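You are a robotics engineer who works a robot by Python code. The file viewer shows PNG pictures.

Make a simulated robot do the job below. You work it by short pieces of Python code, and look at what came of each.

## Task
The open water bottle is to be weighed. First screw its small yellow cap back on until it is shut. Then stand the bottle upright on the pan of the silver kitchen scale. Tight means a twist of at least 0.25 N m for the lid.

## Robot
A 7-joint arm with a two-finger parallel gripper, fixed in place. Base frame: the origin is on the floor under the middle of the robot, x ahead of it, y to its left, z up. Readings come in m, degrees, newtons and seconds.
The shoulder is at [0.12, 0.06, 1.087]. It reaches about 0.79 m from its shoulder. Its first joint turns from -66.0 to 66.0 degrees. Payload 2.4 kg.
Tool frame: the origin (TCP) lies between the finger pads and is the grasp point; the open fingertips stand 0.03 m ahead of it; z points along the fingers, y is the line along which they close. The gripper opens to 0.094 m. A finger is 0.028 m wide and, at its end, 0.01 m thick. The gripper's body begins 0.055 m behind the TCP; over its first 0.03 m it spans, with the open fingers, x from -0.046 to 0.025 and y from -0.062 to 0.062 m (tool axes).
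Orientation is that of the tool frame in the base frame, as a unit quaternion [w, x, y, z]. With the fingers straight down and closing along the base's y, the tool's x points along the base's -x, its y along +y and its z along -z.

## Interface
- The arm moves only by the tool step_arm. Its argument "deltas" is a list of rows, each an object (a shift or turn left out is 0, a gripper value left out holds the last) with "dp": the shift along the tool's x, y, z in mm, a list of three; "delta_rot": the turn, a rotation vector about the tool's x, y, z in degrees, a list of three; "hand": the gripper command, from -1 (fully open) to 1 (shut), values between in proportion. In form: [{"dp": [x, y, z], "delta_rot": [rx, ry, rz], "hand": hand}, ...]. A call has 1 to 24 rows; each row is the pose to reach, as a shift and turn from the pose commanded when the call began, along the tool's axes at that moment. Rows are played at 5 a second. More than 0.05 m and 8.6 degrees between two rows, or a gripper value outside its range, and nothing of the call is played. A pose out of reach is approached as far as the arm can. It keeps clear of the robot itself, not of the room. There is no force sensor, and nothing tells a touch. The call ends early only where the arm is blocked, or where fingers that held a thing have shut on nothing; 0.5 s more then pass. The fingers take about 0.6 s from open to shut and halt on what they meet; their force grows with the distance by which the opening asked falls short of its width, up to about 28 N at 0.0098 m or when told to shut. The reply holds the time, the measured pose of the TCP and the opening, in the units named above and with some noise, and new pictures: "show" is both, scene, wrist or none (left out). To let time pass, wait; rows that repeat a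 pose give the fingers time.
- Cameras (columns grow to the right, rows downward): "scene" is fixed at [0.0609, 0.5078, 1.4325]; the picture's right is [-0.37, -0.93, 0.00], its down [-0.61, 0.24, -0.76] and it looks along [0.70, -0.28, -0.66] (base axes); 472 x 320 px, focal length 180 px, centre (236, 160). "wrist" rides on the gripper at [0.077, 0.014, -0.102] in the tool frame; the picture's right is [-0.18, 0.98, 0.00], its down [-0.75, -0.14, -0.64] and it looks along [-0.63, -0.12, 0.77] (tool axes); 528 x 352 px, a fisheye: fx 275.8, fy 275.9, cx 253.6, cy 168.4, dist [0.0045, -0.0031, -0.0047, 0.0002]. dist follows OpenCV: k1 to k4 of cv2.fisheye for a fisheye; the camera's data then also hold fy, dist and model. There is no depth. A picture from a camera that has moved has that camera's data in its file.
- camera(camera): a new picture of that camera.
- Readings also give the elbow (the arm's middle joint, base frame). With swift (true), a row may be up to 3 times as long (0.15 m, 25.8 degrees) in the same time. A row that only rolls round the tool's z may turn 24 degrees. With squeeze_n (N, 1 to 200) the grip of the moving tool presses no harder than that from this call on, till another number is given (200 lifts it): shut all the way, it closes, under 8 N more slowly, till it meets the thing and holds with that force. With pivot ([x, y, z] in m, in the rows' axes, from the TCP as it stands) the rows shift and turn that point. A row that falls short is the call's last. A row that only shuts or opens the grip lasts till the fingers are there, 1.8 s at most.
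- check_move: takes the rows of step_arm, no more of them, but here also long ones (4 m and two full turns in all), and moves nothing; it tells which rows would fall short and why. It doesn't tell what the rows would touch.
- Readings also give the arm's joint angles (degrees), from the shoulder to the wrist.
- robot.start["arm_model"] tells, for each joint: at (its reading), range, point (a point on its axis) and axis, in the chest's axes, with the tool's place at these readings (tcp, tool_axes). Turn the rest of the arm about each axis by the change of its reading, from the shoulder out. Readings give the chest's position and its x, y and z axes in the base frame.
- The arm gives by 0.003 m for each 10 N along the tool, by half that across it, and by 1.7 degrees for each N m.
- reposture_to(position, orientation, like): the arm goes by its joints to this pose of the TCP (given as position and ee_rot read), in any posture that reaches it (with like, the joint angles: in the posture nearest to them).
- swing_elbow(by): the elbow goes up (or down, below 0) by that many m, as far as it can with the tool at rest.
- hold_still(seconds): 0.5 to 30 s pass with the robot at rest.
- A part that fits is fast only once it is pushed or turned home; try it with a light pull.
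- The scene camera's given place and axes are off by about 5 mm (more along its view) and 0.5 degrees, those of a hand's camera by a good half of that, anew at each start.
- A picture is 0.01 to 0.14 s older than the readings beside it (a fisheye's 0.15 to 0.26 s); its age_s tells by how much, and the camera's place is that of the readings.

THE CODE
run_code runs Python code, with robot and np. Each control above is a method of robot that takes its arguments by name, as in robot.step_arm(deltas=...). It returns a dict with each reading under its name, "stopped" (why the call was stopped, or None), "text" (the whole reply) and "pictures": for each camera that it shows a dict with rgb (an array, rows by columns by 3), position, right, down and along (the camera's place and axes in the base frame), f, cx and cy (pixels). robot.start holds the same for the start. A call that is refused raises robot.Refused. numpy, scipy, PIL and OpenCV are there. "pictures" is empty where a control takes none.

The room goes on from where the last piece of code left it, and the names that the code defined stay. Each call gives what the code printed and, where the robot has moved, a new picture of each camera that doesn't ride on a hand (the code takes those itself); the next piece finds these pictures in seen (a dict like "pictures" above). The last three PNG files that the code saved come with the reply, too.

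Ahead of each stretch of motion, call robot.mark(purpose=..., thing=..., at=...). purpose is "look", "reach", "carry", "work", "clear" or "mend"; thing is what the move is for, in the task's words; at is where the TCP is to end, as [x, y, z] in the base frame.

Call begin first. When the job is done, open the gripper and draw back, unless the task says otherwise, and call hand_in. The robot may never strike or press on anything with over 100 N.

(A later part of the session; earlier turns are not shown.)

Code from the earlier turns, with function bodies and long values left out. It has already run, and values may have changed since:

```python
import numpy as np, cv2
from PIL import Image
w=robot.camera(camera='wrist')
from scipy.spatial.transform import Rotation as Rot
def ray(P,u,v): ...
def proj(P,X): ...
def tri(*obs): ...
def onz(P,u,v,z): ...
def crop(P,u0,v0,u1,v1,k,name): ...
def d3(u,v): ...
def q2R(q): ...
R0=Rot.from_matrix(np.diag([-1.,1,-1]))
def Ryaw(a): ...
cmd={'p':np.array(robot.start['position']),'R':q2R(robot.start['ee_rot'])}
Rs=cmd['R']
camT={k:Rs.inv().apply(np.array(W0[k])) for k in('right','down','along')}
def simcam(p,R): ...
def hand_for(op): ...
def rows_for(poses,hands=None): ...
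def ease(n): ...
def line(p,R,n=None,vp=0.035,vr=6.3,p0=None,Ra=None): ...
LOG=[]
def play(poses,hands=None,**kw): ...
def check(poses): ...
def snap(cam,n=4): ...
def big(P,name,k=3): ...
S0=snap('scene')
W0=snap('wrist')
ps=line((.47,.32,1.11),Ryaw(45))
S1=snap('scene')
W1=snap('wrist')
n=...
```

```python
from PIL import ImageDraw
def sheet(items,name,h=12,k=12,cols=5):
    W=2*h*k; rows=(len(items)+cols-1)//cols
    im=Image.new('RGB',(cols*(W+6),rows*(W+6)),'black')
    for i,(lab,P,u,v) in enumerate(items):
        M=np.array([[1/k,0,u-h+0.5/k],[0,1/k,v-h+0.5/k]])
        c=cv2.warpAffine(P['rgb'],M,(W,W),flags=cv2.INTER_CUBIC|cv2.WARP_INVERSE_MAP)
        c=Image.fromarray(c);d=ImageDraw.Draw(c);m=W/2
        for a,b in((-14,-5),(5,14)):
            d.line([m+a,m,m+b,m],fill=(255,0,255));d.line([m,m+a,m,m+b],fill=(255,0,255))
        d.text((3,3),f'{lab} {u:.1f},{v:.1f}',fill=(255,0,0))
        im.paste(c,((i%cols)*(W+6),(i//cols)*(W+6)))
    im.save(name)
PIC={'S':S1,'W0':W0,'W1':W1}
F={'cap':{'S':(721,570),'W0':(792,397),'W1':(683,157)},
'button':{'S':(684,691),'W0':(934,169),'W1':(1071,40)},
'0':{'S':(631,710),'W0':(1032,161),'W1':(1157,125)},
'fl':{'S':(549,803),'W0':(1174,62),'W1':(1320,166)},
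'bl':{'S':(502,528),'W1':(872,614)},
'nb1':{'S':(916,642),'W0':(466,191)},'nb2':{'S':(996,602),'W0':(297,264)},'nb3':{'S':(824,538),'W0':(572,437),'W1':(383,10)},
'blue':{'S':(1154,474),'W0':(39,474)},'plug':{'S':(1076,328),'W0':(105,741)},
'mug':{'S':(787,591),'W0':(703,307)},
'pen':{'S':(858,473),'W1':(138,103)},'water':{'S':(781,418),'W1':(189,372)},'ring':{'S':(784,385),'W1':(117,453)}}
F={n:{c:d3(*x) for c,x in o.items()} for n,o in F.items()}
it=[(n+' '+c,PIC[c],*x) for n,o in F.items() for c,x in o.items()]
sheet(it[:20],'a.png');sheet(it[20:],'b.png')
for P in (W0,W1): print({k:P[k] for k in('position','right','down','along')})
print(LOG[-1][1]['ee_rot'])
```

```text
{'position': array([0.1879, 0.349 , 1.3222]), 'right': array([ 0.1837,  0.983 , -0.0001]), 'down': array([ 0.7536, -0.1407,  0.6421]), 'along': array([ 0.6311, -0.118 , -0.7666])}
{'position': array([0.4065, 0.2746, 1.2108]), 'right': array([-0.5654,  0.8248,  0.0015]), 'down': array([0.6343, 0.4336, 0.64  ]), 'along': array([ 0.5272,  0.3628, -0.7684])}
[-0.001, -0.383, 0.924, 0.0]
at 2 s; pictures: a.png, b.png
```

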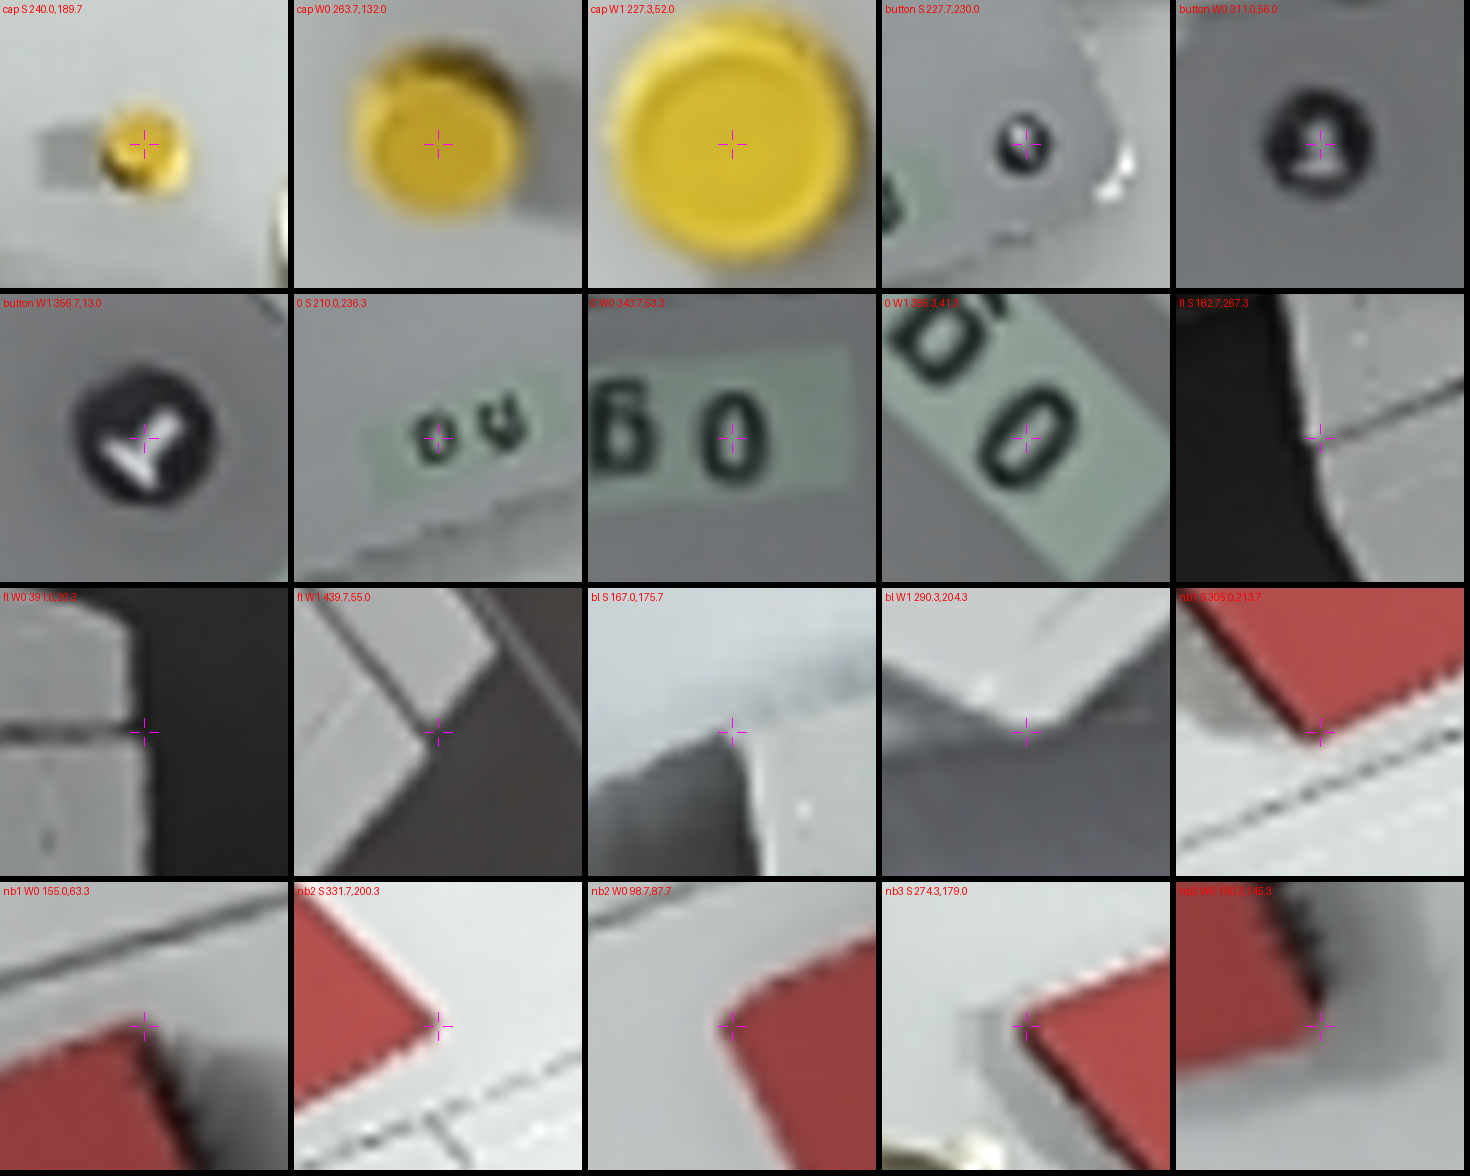

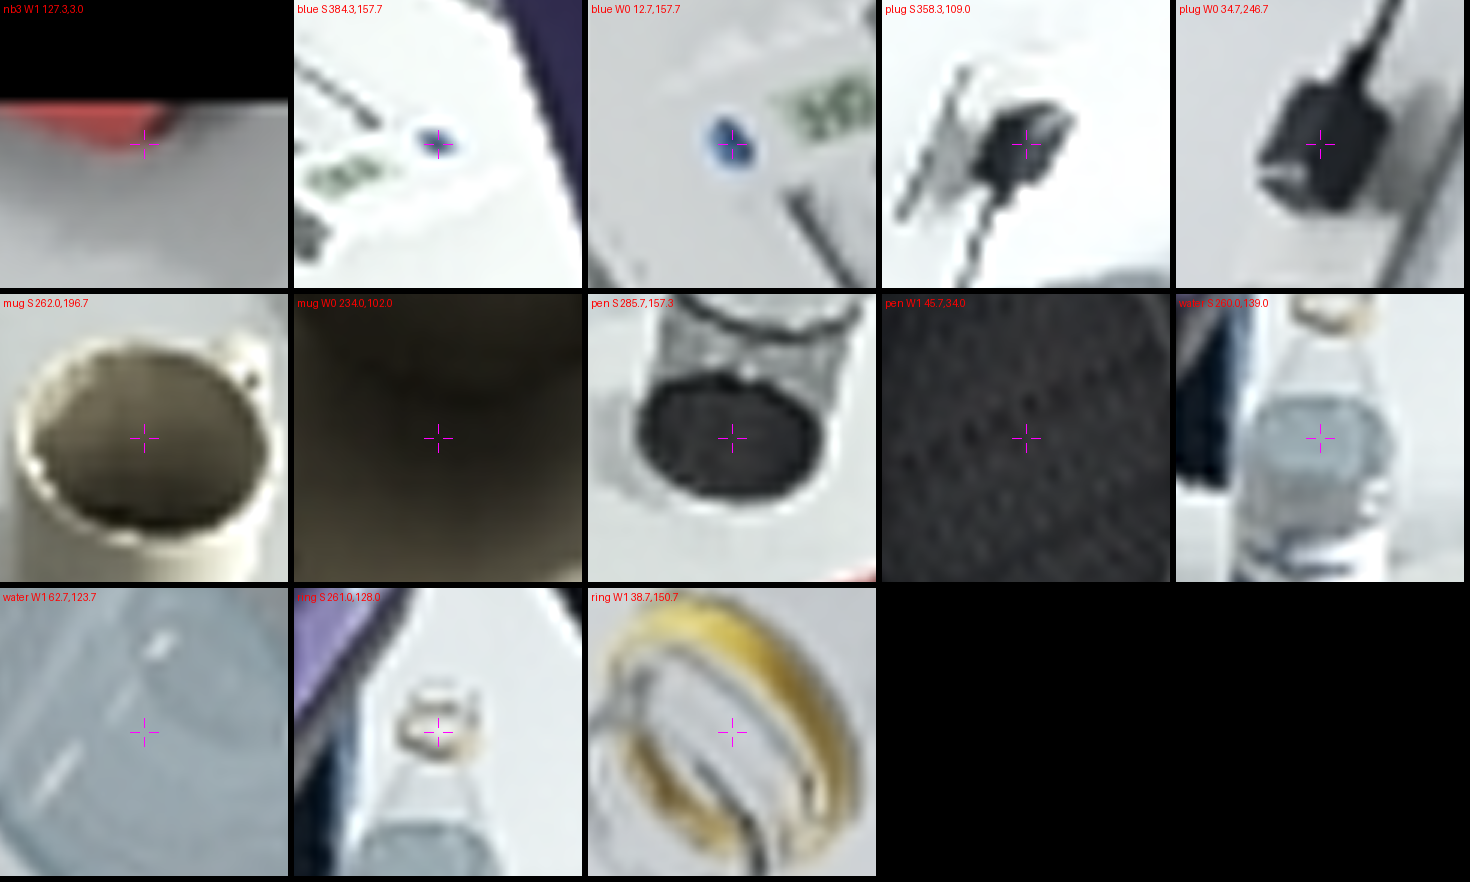

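```python
from scipy.optimize import least_squares
F['fl']['W1']=(439.2,56.0);F['fl']['S']=(182.2,267.8);F['nb1']['S']=(304.7,214.2);F['nb1']['W0']=(154.2,62.7);F['nb2']['W0']=(97.9,87.3);F['nb3']['W0']=(190.3,146.2);F['nb3']['S']=(273.9,178.7);F['nb3']['W1']=(127.0,4.2)
F['cap']['S']=(239.8,189.3);F['blue']['S']=(384.0,157.5);F['button']['S']=(227.5,230);F['0']['S']=(209.7,236.3)
def adj(P,d,df=0):
    Q=dict(P);M=np.array([P['right'],P['down'],P['along']]).T
    U,_,Vt=np.linalg.svd(M);M=U@Vt
    Q['position']=np.array(P['position'])+M@d[:3]
    M2=M@Rot.from_rotvec(d[3:6]).as_matrix()
    Q['right'],Q['down'],Q['along']=M2.T
    Q['f']=P['f']*(1+df)
    if 'fy' in P:Q['fy']=P['fy']*(1+df)
    return Q
def BA(PIC,F,sf=1e-4,k=1.,extra=None,nx=0,x0e=None,verbose=True,sig={}):
    names=list(F);ws=[c for c in PIC if c[0]=='W']
    X0=np.array([tri(*[(PIC[c],*x) for c,x in F[n].items()])[0] for n in names])
    def unpack(x):
        C={}
        for c in PIC:
            if c[0]=='S':C[c]=adj(PIC[c],x[:6],x[12])
        for i,c in enumerate(ws):C[c]=adj(adj(PIC[c],x[14+6*i:20+6*i]),x[6:12],x[13])
        o=14+6*len(ws)
        return C,dict(zip(names,x[o:o+3*len(names)].reshape(-1,3))),x[o+3*len(names):]
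    rad=np.radians
    pri=np.r_[np.array([.005,.005,.008]+[rad(.5)]*3+[.003,.003,.004]+[rad(.3)]*3)*k,sf,sf,([.0005]*3+[rad(.08)]*3)*len(ws)]
    def res(x):
        C,X,e=unpack(x);r=[x[:len(pri)]/pri]
        for n in names:
            for c,uv in F[n].items():r.append((proj(C[c],X[n])[0]-uv)/sig.get(n,.4))
        if extra:r.append(extra(C,X,e))
        return np.concatenate(r)
    x0=np.r_[np.zeros(len(pri)),X0.ravel(),x0e if x0e is not None else []]
    s=least_squares(res,x0,x_scale=np.r_[pri,np.ones(len(x0)-len(pri))*.003],loss='soft_l1',f_scale=2.5)
    C,X,e=unpack(s.x)
    cov=np.linalg.pinv(s.jac.T@s.jac);sd=np.sqrt(np.diag(cov))
    if verbose:
        print('cost',s.cost,'scene',s.x[:3]*1000,np.degrees(s.x[3:6]),'wrist',s.x[6:9]*1000,np.degrees(s.x[9:12]),'df',s.x[12:14])
        for i,n in enumerate(names):print(n,X[n],'sd',(sd[len(pri)+3*i:len(pri)+3*i+3]*1000).round(1),{c:(proj(C[c],X[n])[0]-uv).round(1).tolist() for c,uv in F[n].items()})
        if len(e):print('e',e,sd[-len(e):])
    return C,X,s.x,e
sig={'plug':1.5,'mug':1.,'pen':1.,'water':1.,'ring':1.,'bl':1,'fl':.8,'nb1':.7,'nb2':.7,'nb3':.8}
C,X,x,e=BA(PIC,F,sig=sig);C,X,x,e=BA(PIC,F,sf=.03,sig=sig)
crop(S0,240,100,330,185,12,'a.png');crop(S1,220,95,290,165,14,'b.png')
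```

```text
cost 14.64044051028928 scene [ -1.3803   4.7546 -12.133 ] [-0.9422 -0.3017 -0.2548] wrist [-2.0119  1.549   1.6884] [-0.1509 -0.1191  0.1352] df [-0.  0.]
cap [0.5302 0.3074 0.7873] sd [3.  2.9 8.5] {'S': [0.1, 0.2], 'W0': [0.8, 0.3], 'W1': [-0.2, -0.4]}
button [0.3611 0.4261 0.8011] sd [2.1 2.  6.5] {'S': [-0.0, 0.1], 'W0': [-0.5, -0.0], 'W1': [0.2, 0.3]}
0 [0.3624 0.4929 0.8016] sd [2.  1.9 6.6] {'S': [0.1, -0.1], 'W0': [-0.2, -0.2], 'W1': [0.1, 0.3]}
fl [0.3019 0.6033 0.7862] sd [2.6 2.8 7.4] {'S': [-0.1, -0.2], 'W0': [-0.7, -0.5], 'W1': [0.2, 0.6]}
bl [0.7515 0.6105 0.7777] sd [ 8.5  6.4 11.4] {'S': [-0.1, -0.1], 'W1': [0.0, -0.1]}
nb1 [0.31   0.1226 0.8062] sd [ 5.3  8.6 16.9] {'S': [0.1, 0.0], 'W0': [0.0, 0.0]}
nb2 [ 0.3261 -0.0331  0.7979] sd [ 7.6 17.6 22.9] {'S': [0.6, -0.1], 'W0': [0.4, 0.1]}
nb3 [0.5435 0.1224 0.7735] sd [ 4.8  6.5 11.5] {'S': [-0.4, -0.1], 'W0': [0.9, -0.2], 'W1': [-0.6, -0.5]}
blue [ 0.4054 -0.4011  0.8579] sd [14.7 44.2 27.7] {'S': [0.0, -0.0], 'W0': [0.0, -0.0]}
plug [ 0.6734 -0.4643  0.974 ] sd [120.6 196.9  87.8] {'S': [0.3, 0.7], 'W0': [0.1, 0.4]}
mug [0.3974 0.2721 0.8815] sd [ 8.7  4.8 17.5] {'S': [0.3, 0.2], 'W0': [0.1, 0.1]}
pen [ 0.6613 -0.0199  0.7704] sd [16.2 19.3 26.8] {'S': [-0.8, 0.2], 'W1': [-0.3, -0.2]}
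water [0.697  0.1374 0.917 ] sd [26.8 14.3 27.2] {'S': [-0.8, -0.4], 'W1': [-0.1, -0.3]}
ring [0.7006 0.1355 0.9792] sd [42.  21.3 33.3] {'S': [-0.7, -0.7], 'W1': [-0.0, -0.3]}
cost 13.449904628962683 scene [ 0.3225  5.0627 -3.0323] [-0.991  -0.3985 -0.2132] wrist [-1.9223  1.2103 -0.5563] [-0.1003 -0.2026  0.0919] df [-0.0158  0.0038]
cap [0.5308 0.3066 0.7841] sd [3.1 3.6 8.9] {'S': [0.1, 0.2], 'W0': [0.8, 0.3], 'W1': [-0.2, -0.4]}
button [0.3606 0.4258 0.7991] sd [2.4 2.1 6.7] {'S': [0.0, 0.1], 'W0': [-0.5, -0.1], 'W1': [0.2, 0.3]}
0 [0.362  0.4928 0.7995] sd [2.4 1.9 6.7] {'S': [0.1, -0.1], 'W0': [-0.2, -0.2], 'W1': [0.0, 0.3]}
fl [0.3016 0.6034 0.7839] sd [3.5 3.  7.6] {'S': [-0.1, -0.1], 'W0': [-0.6, -0.4], 'W1': [0.1, 0.6]}
bl [0.7554 0.6132 0.7723] sd [10.4  7.5 12.5] {'S': [0.0, 0.0], 'W1': [-0.0, 0.0]}
nb1 [0.3099 0.1203 0.8022] sd [ 6.1  9.5 17.8] {'S': [0.0, 0.0], 'W0': [0.0, 0.0]}
nb2 [ 0.3272 -0.0393  0.7903] sd [ 8.8 19.1 24.8] {'S': [0.5, -0.0], 'W0': [0.3, 0.1]}
nb3 [0.5444 0.1201 0.77  ] sd [ 4.8  7.9 11.9] {'S': [-0.5, -0.2], 'W0': [0.8, -0.3], 'W1': [-0.6, -0.4]}
blue [ 0.414  -0.4317  0.8389] sd [20.6 55.3 38. ] {'S': [-0.0, 0.1], 'W0': [-0.1, 0.0]}
plug [ 0.7263 -0.5533  0.9345] sd [171.5 279.7 126.1] {'S': [0.3, 0.6], 'W0': [0.1, 0.4]}
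mug [0.3971 0.2714 0.8797] sd [ 9.   5.3 18. ] {'S': [0.3, 0.2], 'W0': [0.1, 0.1]}
pen [ 0.6648 -0.025   0.7644] sd [16.8 20.9 28. ] {'S': [-0.8, 0.2], 'W1': [-0.3, -0.2]}
water [0.6996 0.1351 0.9143] sd [27.1 14.5 27.9] {'S': [-0.9, -0.5], 'W1': [-0.1, -0.3]}
ring [0.7036 0.133  0.977 ] sd [41.9 21.1 33.8] {'S': [-0.7, -0.7], 'W1': [-0.0, -0.3]}
at 2 s; pictures: a.png, b.png
```

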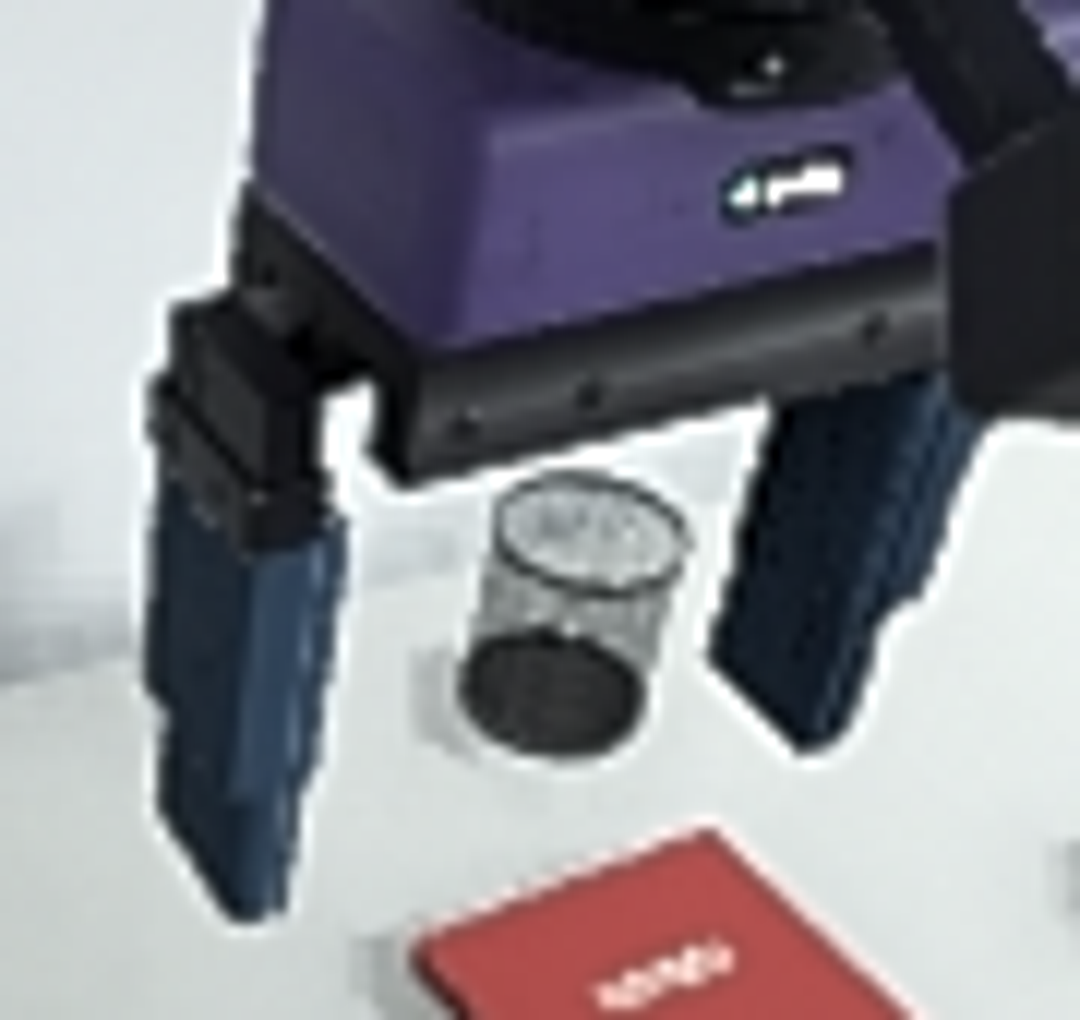

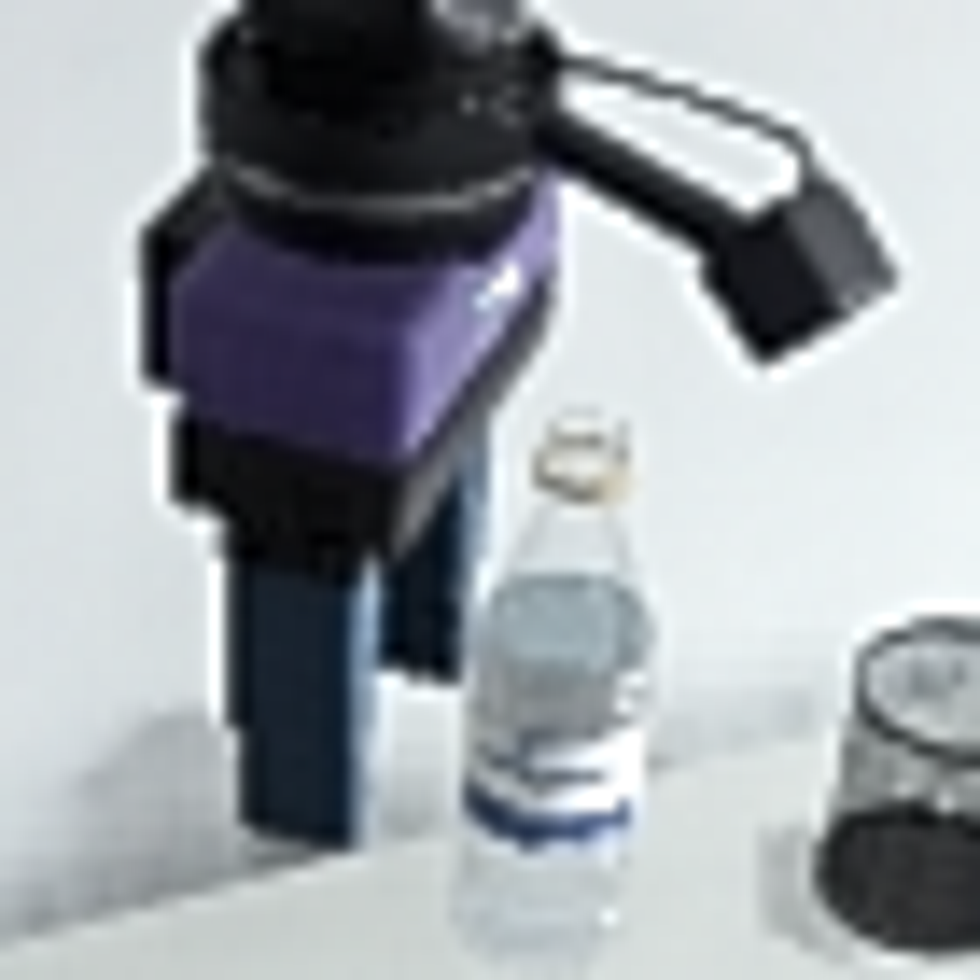

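```python
def cp(u0,v0,k,u,v): return (u0+(u+.5)/k-.5,v0+(v+.5)/k-.5)
def toolpose(Wp):
    M=np.array([Wp['right'],Wp['down'],Wp['along']]).T; Mt=np.array([camT['right'],camT['down'],camT['along']]).T
    R=Rot.from_matrix(M@Mt.T); return np.array(Wp['position'])-R.apply(camT['position']),R
print(toolpose(W1)[0],toolpose(W1)[1].as_quat())
TP={'0':toolpose(W0),'1':toolpose(W1)}
# tool-fixed screws seen in both
scr=[(cp(240,100,12,466,427),d3(1224,647)),(cp(240,100,12,589,394),d3(990,688)),(cp(240,100,12,876,329),d3(421,741))]
def extra(C,X,e):
    zt=e[0];r=[]
    r+= [(X['fl'][2]-zt)/.003,(X['bl'][2]-zt)/.003,(X['pen'][2]-zt-.003)/.003,(X['nb1'][2]-X['nb2'][2])/.001,(X['nb1'][2]-X['nb3'][2])/.001,(X['nb1'][2]-zt-.012)/.006,(X['cap'][2]-zt-.015)/.003,(X['button'][2]-X['0'][2])/.001]
    r+= list((X['water'][:2]-X['ring'][:2])/.001)
    p,R=TP['0']
    for i,(a,b) in enumerate(scr):
        Y=p+R.apply(e[1+3*i:4+3*i]); r+=list((proj(C['S'],Y)[0]-a)/.5)+list((proj(C['W0'],Y)[0]-b)/.7)
    r+=[(e[1]-e[4])/.0005,(e[1]-e[7])/.0005,(e[3]-e[6])/.0005,(e[3]-e[9])/.0005]
    # fingertip corners
    g=e[10];zz=e[11];xx=e[12]
    r+=[g/.002,(zz-.03)/.001,(xx-.014)/.001]
    r+=list((proj(C['S'],p+R.apply([xx,-.047-g,zz]))[0]-cp(240,100,12,805,755))/1.)
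    r+=list((proj(C['S'],p+R.apply([-xx,-.047-g,zz]))[0]-cp(240,100,12,708,660))/1.)
    r+=list((proj(C['S'],p+R.apply([xx,.047+g,zz]))[0]-cp(240,100,12,288,912))/1.)
    r+=list((proj(C['W0'],p+R.apply([xx,-.047-g,zz]))[0]-d3(481,339))/1.)
    r+=list((proj(C['W0'],p+R.apply([xx,.047+g,zz]))[0]-d3(1021,245))/1.)
    r+=list((proj(C['W0'],p+R.apply([xx,-.0279-g,zz]))[0]-d3(578,317))/1.)
    r+=list((proj(C['W0'],p+R.apply([xx,.0279+g,zz]))[0]-d3(912,260))/1.)
    r+=list((proj(C['W0'],p+R.apply([-xx,-.0279-g,zz]))[0]-d3(620,438))/1.)
    r+=list((proj(C['W0'],p+R.apply([-xx,-.047-g,zz]))[0]-d3(529,455))/1.)
    return np.array(r)
x0e=np.r_[.78,.025,.04,-.06,.025,.025,-.06,.025,-.025,-.06,0,.03,.014]
C,X,x,e=BA(PIC,F,sig=sig,extra=extra,x0e=x0e);print(extra(C,X,e).round(1))
for z in(.77,.78,.79): print(z,onz(C['W1'],*d3(335,210),z),onz(C['W0'],211.5,179.7,z),onz(C['S'],*cp(235,110,14,315,765),z))
for p in [(.69,.14,1.03),(.67,.15,1.03),(.65,.16,1.03),(.62,.2,1.06),(.58,.24,1.06)]:
    print(p);check([(p,Ryaw(45))])
```

```text
[0.4707 0.3185 1.1107] [-0.3828  0.9238  0.0014 -0.0019]
cost 20.391652842357594 scene [-3.0497  1.6457 -8.6108] [-0.8877 -0.3713 -0.2016] wrist [0.8994 2.4619 3.8544] [-0.4191 -0.093   0.0994] df [-0.  0.]
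cap [0.528  0.311  0.8001] sd [2.2 1.5 5.2] {'S': [0.2, 0.0], 'W0': [0.8, 0.4], 'W1': [-0.2, -0.4]}
button [0.3637 0.4275 0.8086] sd [1.5 1.3 3.7] {'S': [0.0, 0.1], 'W0': [-0.4, -0.1], 'W1': [0.1, 0.3]}
0 [0.365  0.4933 0.8086] sd [1.5 1.5 3.7] {'S': [0.2, -0.1], 'W0': [-0.2, -0.3], 'W1': [0.0, 0.3]}
fl [0.3056 0.6039 0.7895] sd [2.  2.7 4.9] {'S': [-0.2, 0.3], 'W0': [-0.6, -0.7], 'W1': [-0.4, 0.8]}
bl [0.7472 0.6093 0.7867] sd [5.2 4.3 5.8] {'S': [0.1, 0.1], 'W1': [0.0, 0.1]}
nb1 [0.3185 0.1197 0.7955] sd [2.4 3.8 6.6] {'S': [-0.3, 0.7], 'W0': [-0.2, 0.3]}
nb2 [ 0.3326 -0.0329  0.7956] sd [2.8 5.8 6.7] {'S': [0.4, 0.1], 'W0': [0.2, 0.1]}
nb3 [0.5372 0.1345 0.7954] sd [3.2 3.6 6.6] {'S': [-0.6, -0.7], 'W0': [1.5, 0.3], 'W1': [-0.6, -1.1]}
blue [ 0.4133 -0.4052  0.8546] sd [12.6 39.  24.3] {'S': [-0.0, 0.0], 'W0': [-0.0, 0.0]}
plug [ 0.6799 -0.4634  0.9749] sd [114.1 185.6  82.3] {'S': [0.3, 0.5], 'W0': [0.1, 0.3]}
mug [0.3988 0.2759 0.8891] sd [ 8.3  3.9 16.4] {'S': [0.3, 0.2], 'W0': [0.1, 0.1]}
pen [ 0.6514 -0.0021  0.7897] sd [4.8 6.  6. ] {'S': [-1.2, 0.2], 'W1': [-0.3, -0.3]}
water [0.6783 0.151  0.9368] sd [21.8 10.8 21.7] {'S': [-0.6, -0.4], 'W1': [-0.1, -0.3]}
ring [0.6783 0.1509 0.9975] sd [21.8 10.8 17. ] {'S': [-0.5, -0.4], 'W1': [0.1, -0.1]}
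e [ 0.7868  0.0244  0.0401 -0.0644  0.0244  0.0221 -0.0643  0.0244 -0.0219
 -0.0644  0.0014  0.03    0.0136] [0.0052 0.0013 0.0008 0.0018 0.0013 0.0006 0.0018 0.0014 0.001  0.0018
 0.0005 0.001  0.0003]
[ 0.9 -0.  -0.  -0.   0.2 -0.5 -0.5 -0.   0.   0.1 -0.1 -0.3 -0.  -0.1
  0.1  0.3  0.   0.1  0.1 -0.1  0.  -0.   0.   0.  -0.  -0.   0.7  0.
 -0.4 -0.2  0.2 -0.3 -0.1 -0.1 -0.1 -0.1 -0.3  0.1  0.5 -0.1 -0.1 -0.1
 -0.1 -0.   0.4  0.2 -0.2]
0.77 [0.6681 0.1474 0.77  ] [0.6717 0.1418 0.77  ] [0.6763 0.1504 0.77  ]
0.78 [0.6623 0.1503 0.78  ] [0.663  0.1456 0.78  ] [0.667  0.1558 0.78  ]
0.79 [0.6564 0.1533 0.79  ] [0.6543 0.1493 0.79  ] [0.6577 0.1613 0.79  ]
(0.69, 0.14, 1.03)
would fall short: row 1 (row 1: the arm can't take that pose from this posture; short by 0.03 m and 0.0 degrees; no clear posture reaches the last pose from here; it does with the tool turned by [11.0, -11.0, 0.0] degrees about the base axes)
(0.67, 0.15, 1.03)
every row is in reach
(0.65, 0.16, 1.03)
every row is in reach
(0.62, 0.2, 1.06)
every row is in reach
(0.58, 0.24, 1.06)
every row is in reach
at 2 s; pictures: scene
```

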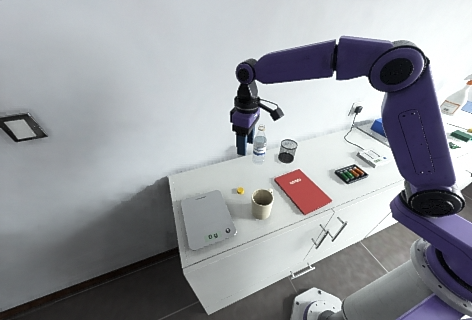

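```python
check([((.683,.147,1.05),Ryaw(45))])
def Rt(yaw,tilt): return Rot.from_euler('z',yaw,degrees=True)*Rot.from_euler('y',-tilt,degrees=True)*R0
Rb=Rt(12,15);print(Rb.apply([0,0,1]))
pre=np.array([.683,.147,.99])-Rb.apply([0,0,.03+.065]);print(pre)
ps=line(pre,Rb);check(ps+[(pre+Rb.apply([0,0,.065]),Rb)])
robot.mark(purpose='reach',thing='open water bottle',at=[.675,.145,1.018])
r=play(ps)
S2=snap('scene');W2=snap('wrist');big(W2,'w.png');crop(S2,220,80,320,180,10,'s.png')
```

```text
would fall short: row 1 (row 1: the arm can't take that pose from this posture; short by 0.027 m and 0.0 degrees; no clear posture reaches the last pose from here; it does with the tool turned by [11.0, -11.0, 0.0] degrees about the base axes)
[ 0.2532  0.0538 -0.9659]
[0.6589 0.1419 1.0818]
every row is in reach
t 4.0 pos [0.658, 0.1404, 1.0825] err mm [-0.9 -1.5  0.7] err deg [-0.13  0.31  0.15] open 0.0558 stopped None 
  j [-1.6, -13.1, 44.9, 58.0, -0.8, 62.4, 2.8]
at 4 s; pictures: scene, w.png, s.png
```

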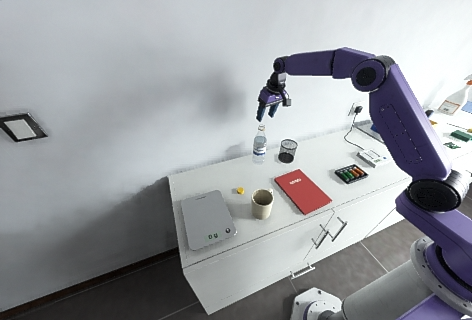

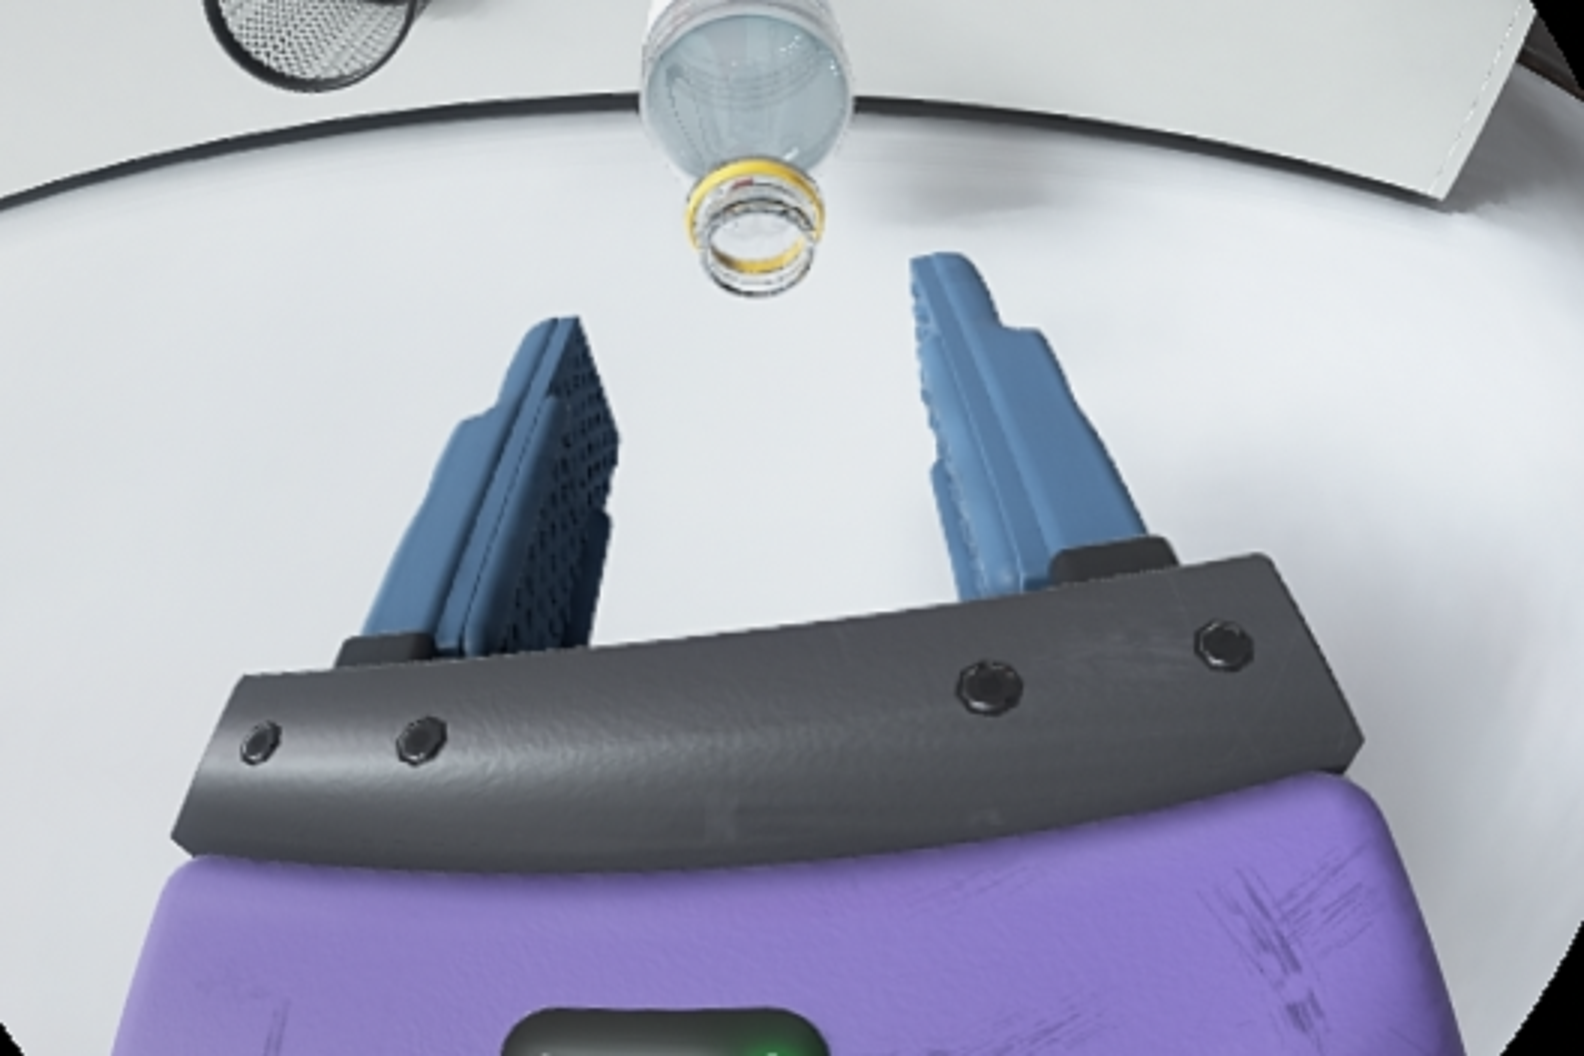

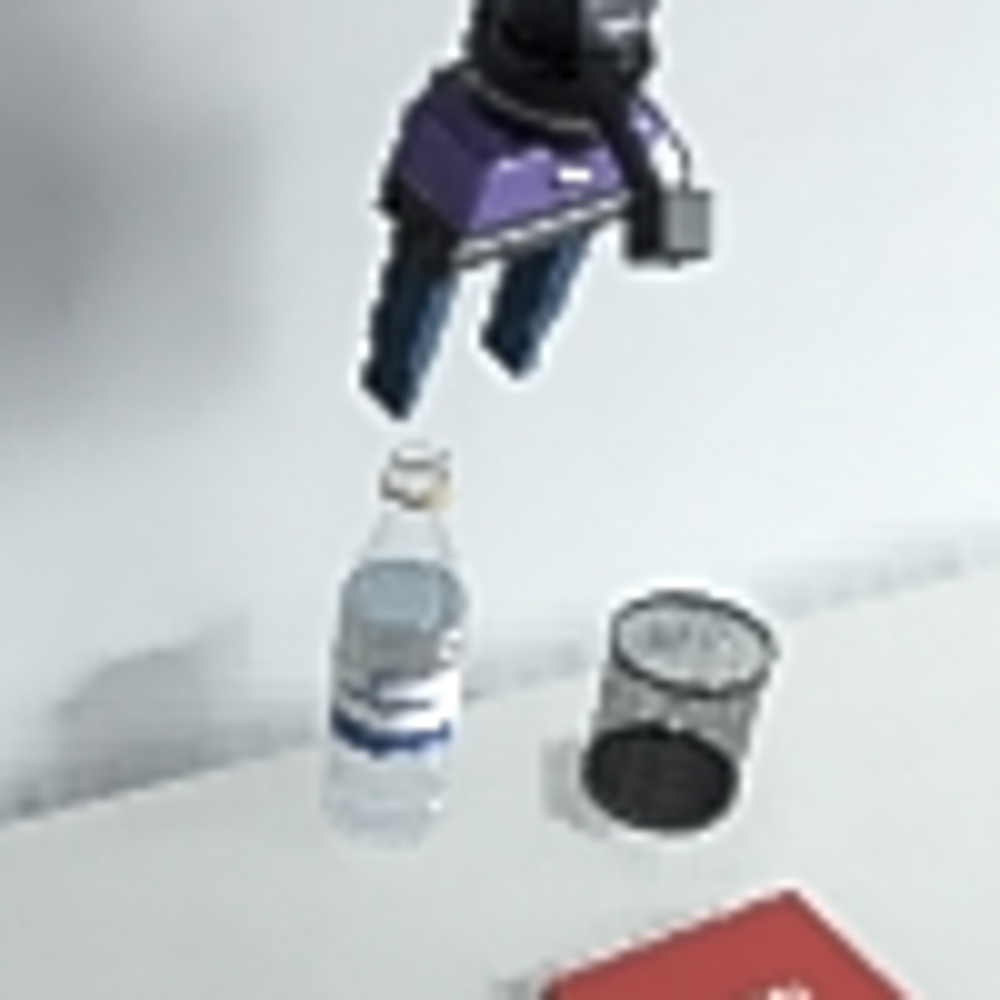

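```python
PIC['W2']=W2
F['mouth']={'W1':cp(10,55,9,214,927),'W2':d3(757,252),'S':(261.3,125.5)}
F['ring']['W2']=d3(756,218);F['water']['W2']=d3(746,100);F['bl']['W2']=d3(1444,200)
C,X,x,e=BA(PIC,F,sig=sig,extra=extra,x0e=x0e)
def circ(c,r,n=60):
    t=np.linspace(0,2*np.pi,n);return np.array(c)+r*np.c_[np.cos(t),np.sin(t),0*t]
def over(P,box,k,curves,name):
    im=crop(P,*box,k,name);d=ImageDraw.Draw(im)
    for i,cv in enumerate(curves):
        uv=(proj(P,cv)-box[:2]+.5)*k-.5
        for u,v in uv:d.ellipse([u-1.5,v-1.5,u+1.5,v+1.5],fill=[(255,0,0),(0,160,0),(0,0,255),(255,0,255)][i%4])
    im.save(name)
cs=[circ(X['mouth'],.0135),circ(X['ring'],.017),circ(X['water'],.031)]
over(C['W2'],(205,0,295,110),10,cs,'a.png');over(C['W1'],(10,55,130,175),9,cs+[circ([*X['water'][:2],e[0]],.031)],'b.png')
```

```text
cost 35.02422362616893 scene [-2.9973  0.5637 -5.8423] [-1.0526 -0.2875  0.0563] wrist [1.2151 2.2058 5.0492] [-0.2819 -0.1843  0.4912] df [-0. -0.]
cap [0.5247 0.3107 0.8026] sd [1.9 1.4 4.1] {'S': [0.4, -0.0], 'W0': [0.7, 0.3], 'W1': [-0.1, -0.3]}
button [0.363  0.4278 0.8106] sd [1.5 1.3 3.1] {'S': [-0.0, 0.1], 'W0': [-0.4, -0.1], 'W1': [0.1, 0.2]}
0 [0.3648 0.4932 0.8106] sd [1.6 1.5 3.1] {'S': [0.1, -0.1], 'W0': [-0.2, -0.3], 'W1': [0.0, 0.3]}
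fl [0.3065 0.6037 0.792 ] sd [2.  2.4 4.1] {'S': [-0.3, 0.1], 'W0': [-0.5, -0.6], 'W1': [-0.4, 0.6]}
bl [0.7489 0.608  0.7901] sd [3.8 3.9 4.3] {'S': [-0.2, -0.6], 'W1': [0.3, 2.4], 'W2': [-0.9, -2.1]}
nb1 [0.3158 0.1231 0.799 ] sd [2.2 3.3 5.6] {'S': [-0.2, 0.7], 'W0': [-0.1, 0.3]}
nb2 [ 0.3288 -0.0277  0.799 ] sd [2.5 5.  5.7] {'S': [0.5, 0.1], 'W0': [0.3, 0.2]}
nb3 [0.5318 0.1365 0.7988] sd [2.8 3.  5.7] {'S': [-0.4, -0.7], 'W0': [1.5, 0.2], 'W1': [-0.5, -0.9]}
blue [ 0.4032 -0.3851  0.8631] sd [11.4 35.8 22.4] {'S': [0.0, -0.0], 'W0': [0.0, -0.0]}
plug [ 0.6577 -0.4352  0.9835] sd [105.4 173.3  77.5] {'S': [0.3, 0.7], 'W0': [0.1, 0.4]}
mug [0.3974 0.2764 0.8895] sd [ 8.2  3.9 16.3] {'S': [0.3, 0.3], 'W0': [0.1, 0.2]}
pen [0.6428 0.001  0.7927] sd [3.9 4.9 5. ] {'S': [-0.9, 0.3], 'W1': [-0.3, -0.2]}
water [0.6804 0.1456 0.9271] sd [2.9 1.1 4.3] {'S': [-0.3, 0.3], 'W1': [-0.2, -1.2], 'W2': [0.4, 0.8]}
ring [0.6806 0.1457 0.9903] sd [2.9 1.  3.6] {'S': [-0.1, 0.0], 'W1': [-0.4, -0.5], 'W2': [0.2, 0.1]}
mouth [0.6824 0.1453 1.002 ] sd [2.8 0.9 3.2] {'W1': [-0.2, -0.5], 'W2': [0.1, 0.2], 'S': [-0.3, 0.1]}
e [ 0.7897  0.0239  0.0397 -0.0636  0.0239  0.0219 -0.0635  0.0241 -0.022
 -0.0633  0.0012  0.0305  0.0134] [0.0041 0.0013 0.0008 0.0018 0.0013 0.0005 0.0018 0.0013 0.001  0.0018
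 0.0005 0.001  0.0003]
at 4 s; pictures: a.png, b.png
```

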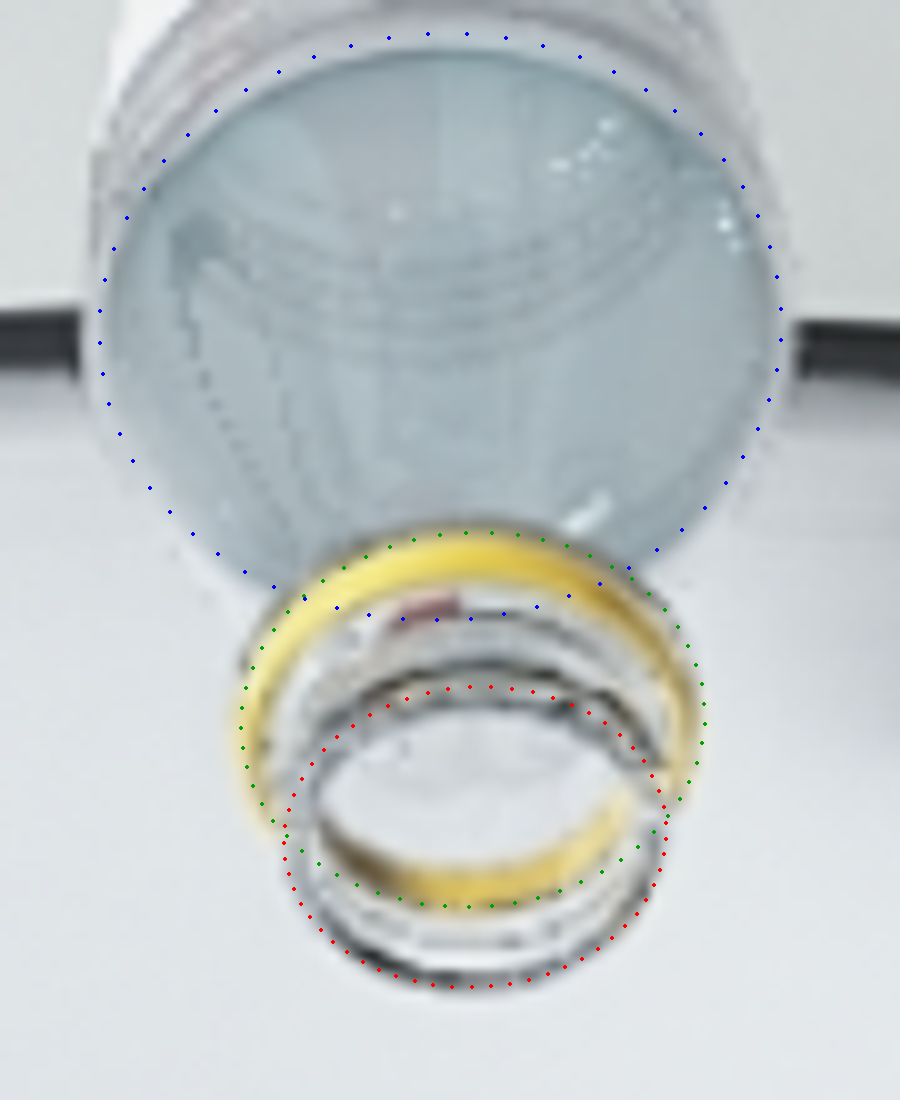

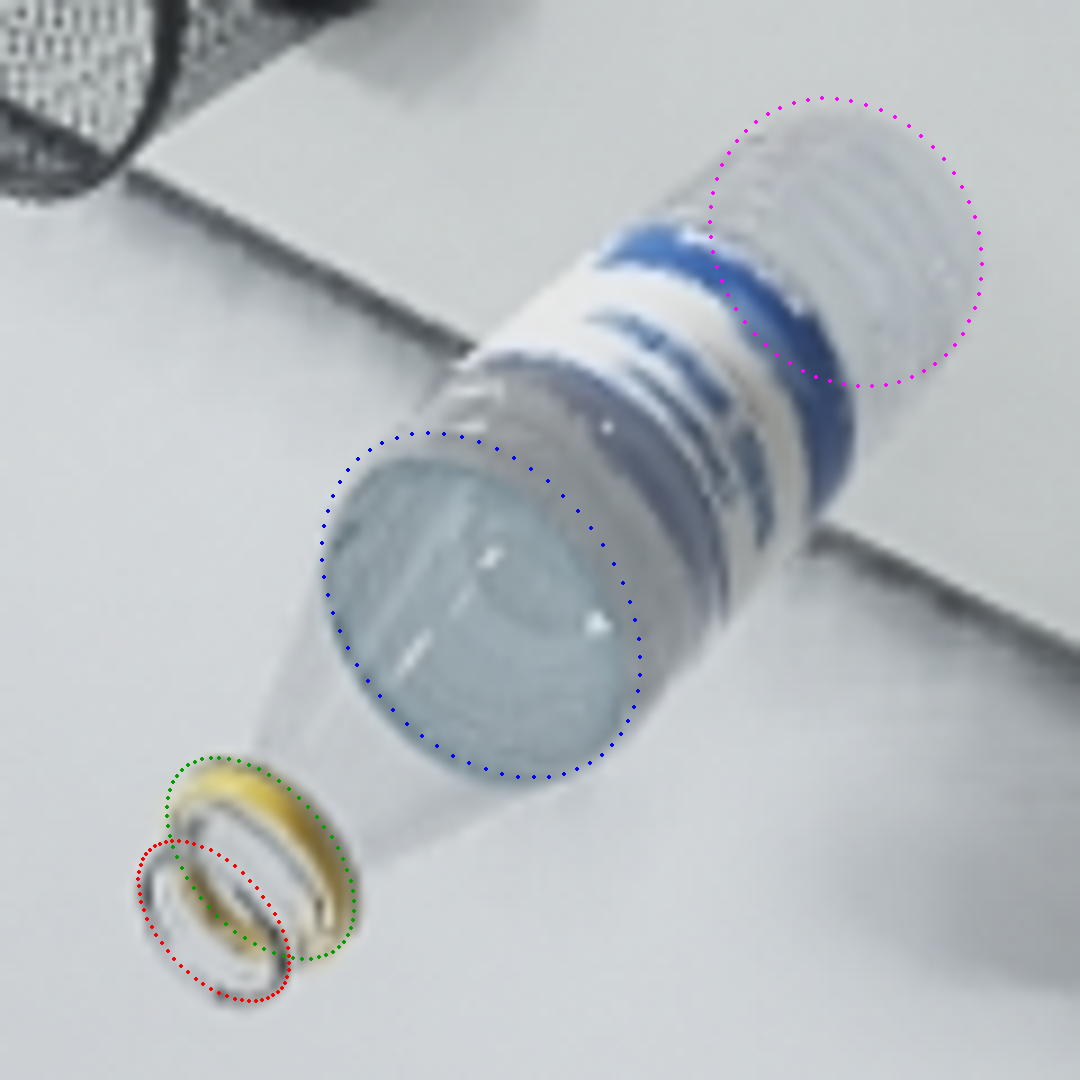

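```python
g=np.array([.6815,.1460,.989])+Rb.apply([0,0,.008-.03]);print(g)
r=play(line(g,Rb,n=5))
S3=snap('scene');W3=snap('wrist');big(W3,'w.png');crop(W3,200,70,310,180,9,'a.png')
```

```text
[0.6759 0.1448 1.0103]
t 5.5 pos [0.6768, 0.1438, 1.0094] err mm [ 0.9 -1.  -0.9] err deg [-0.14  0.19  0.37] open 0.0558 stopped None 
  j [-1.9, -12.7, 53.3, 57.6, -0.9, 54.3, 2.8]
at 5 s; pictures: scene, w.png, a.png
```

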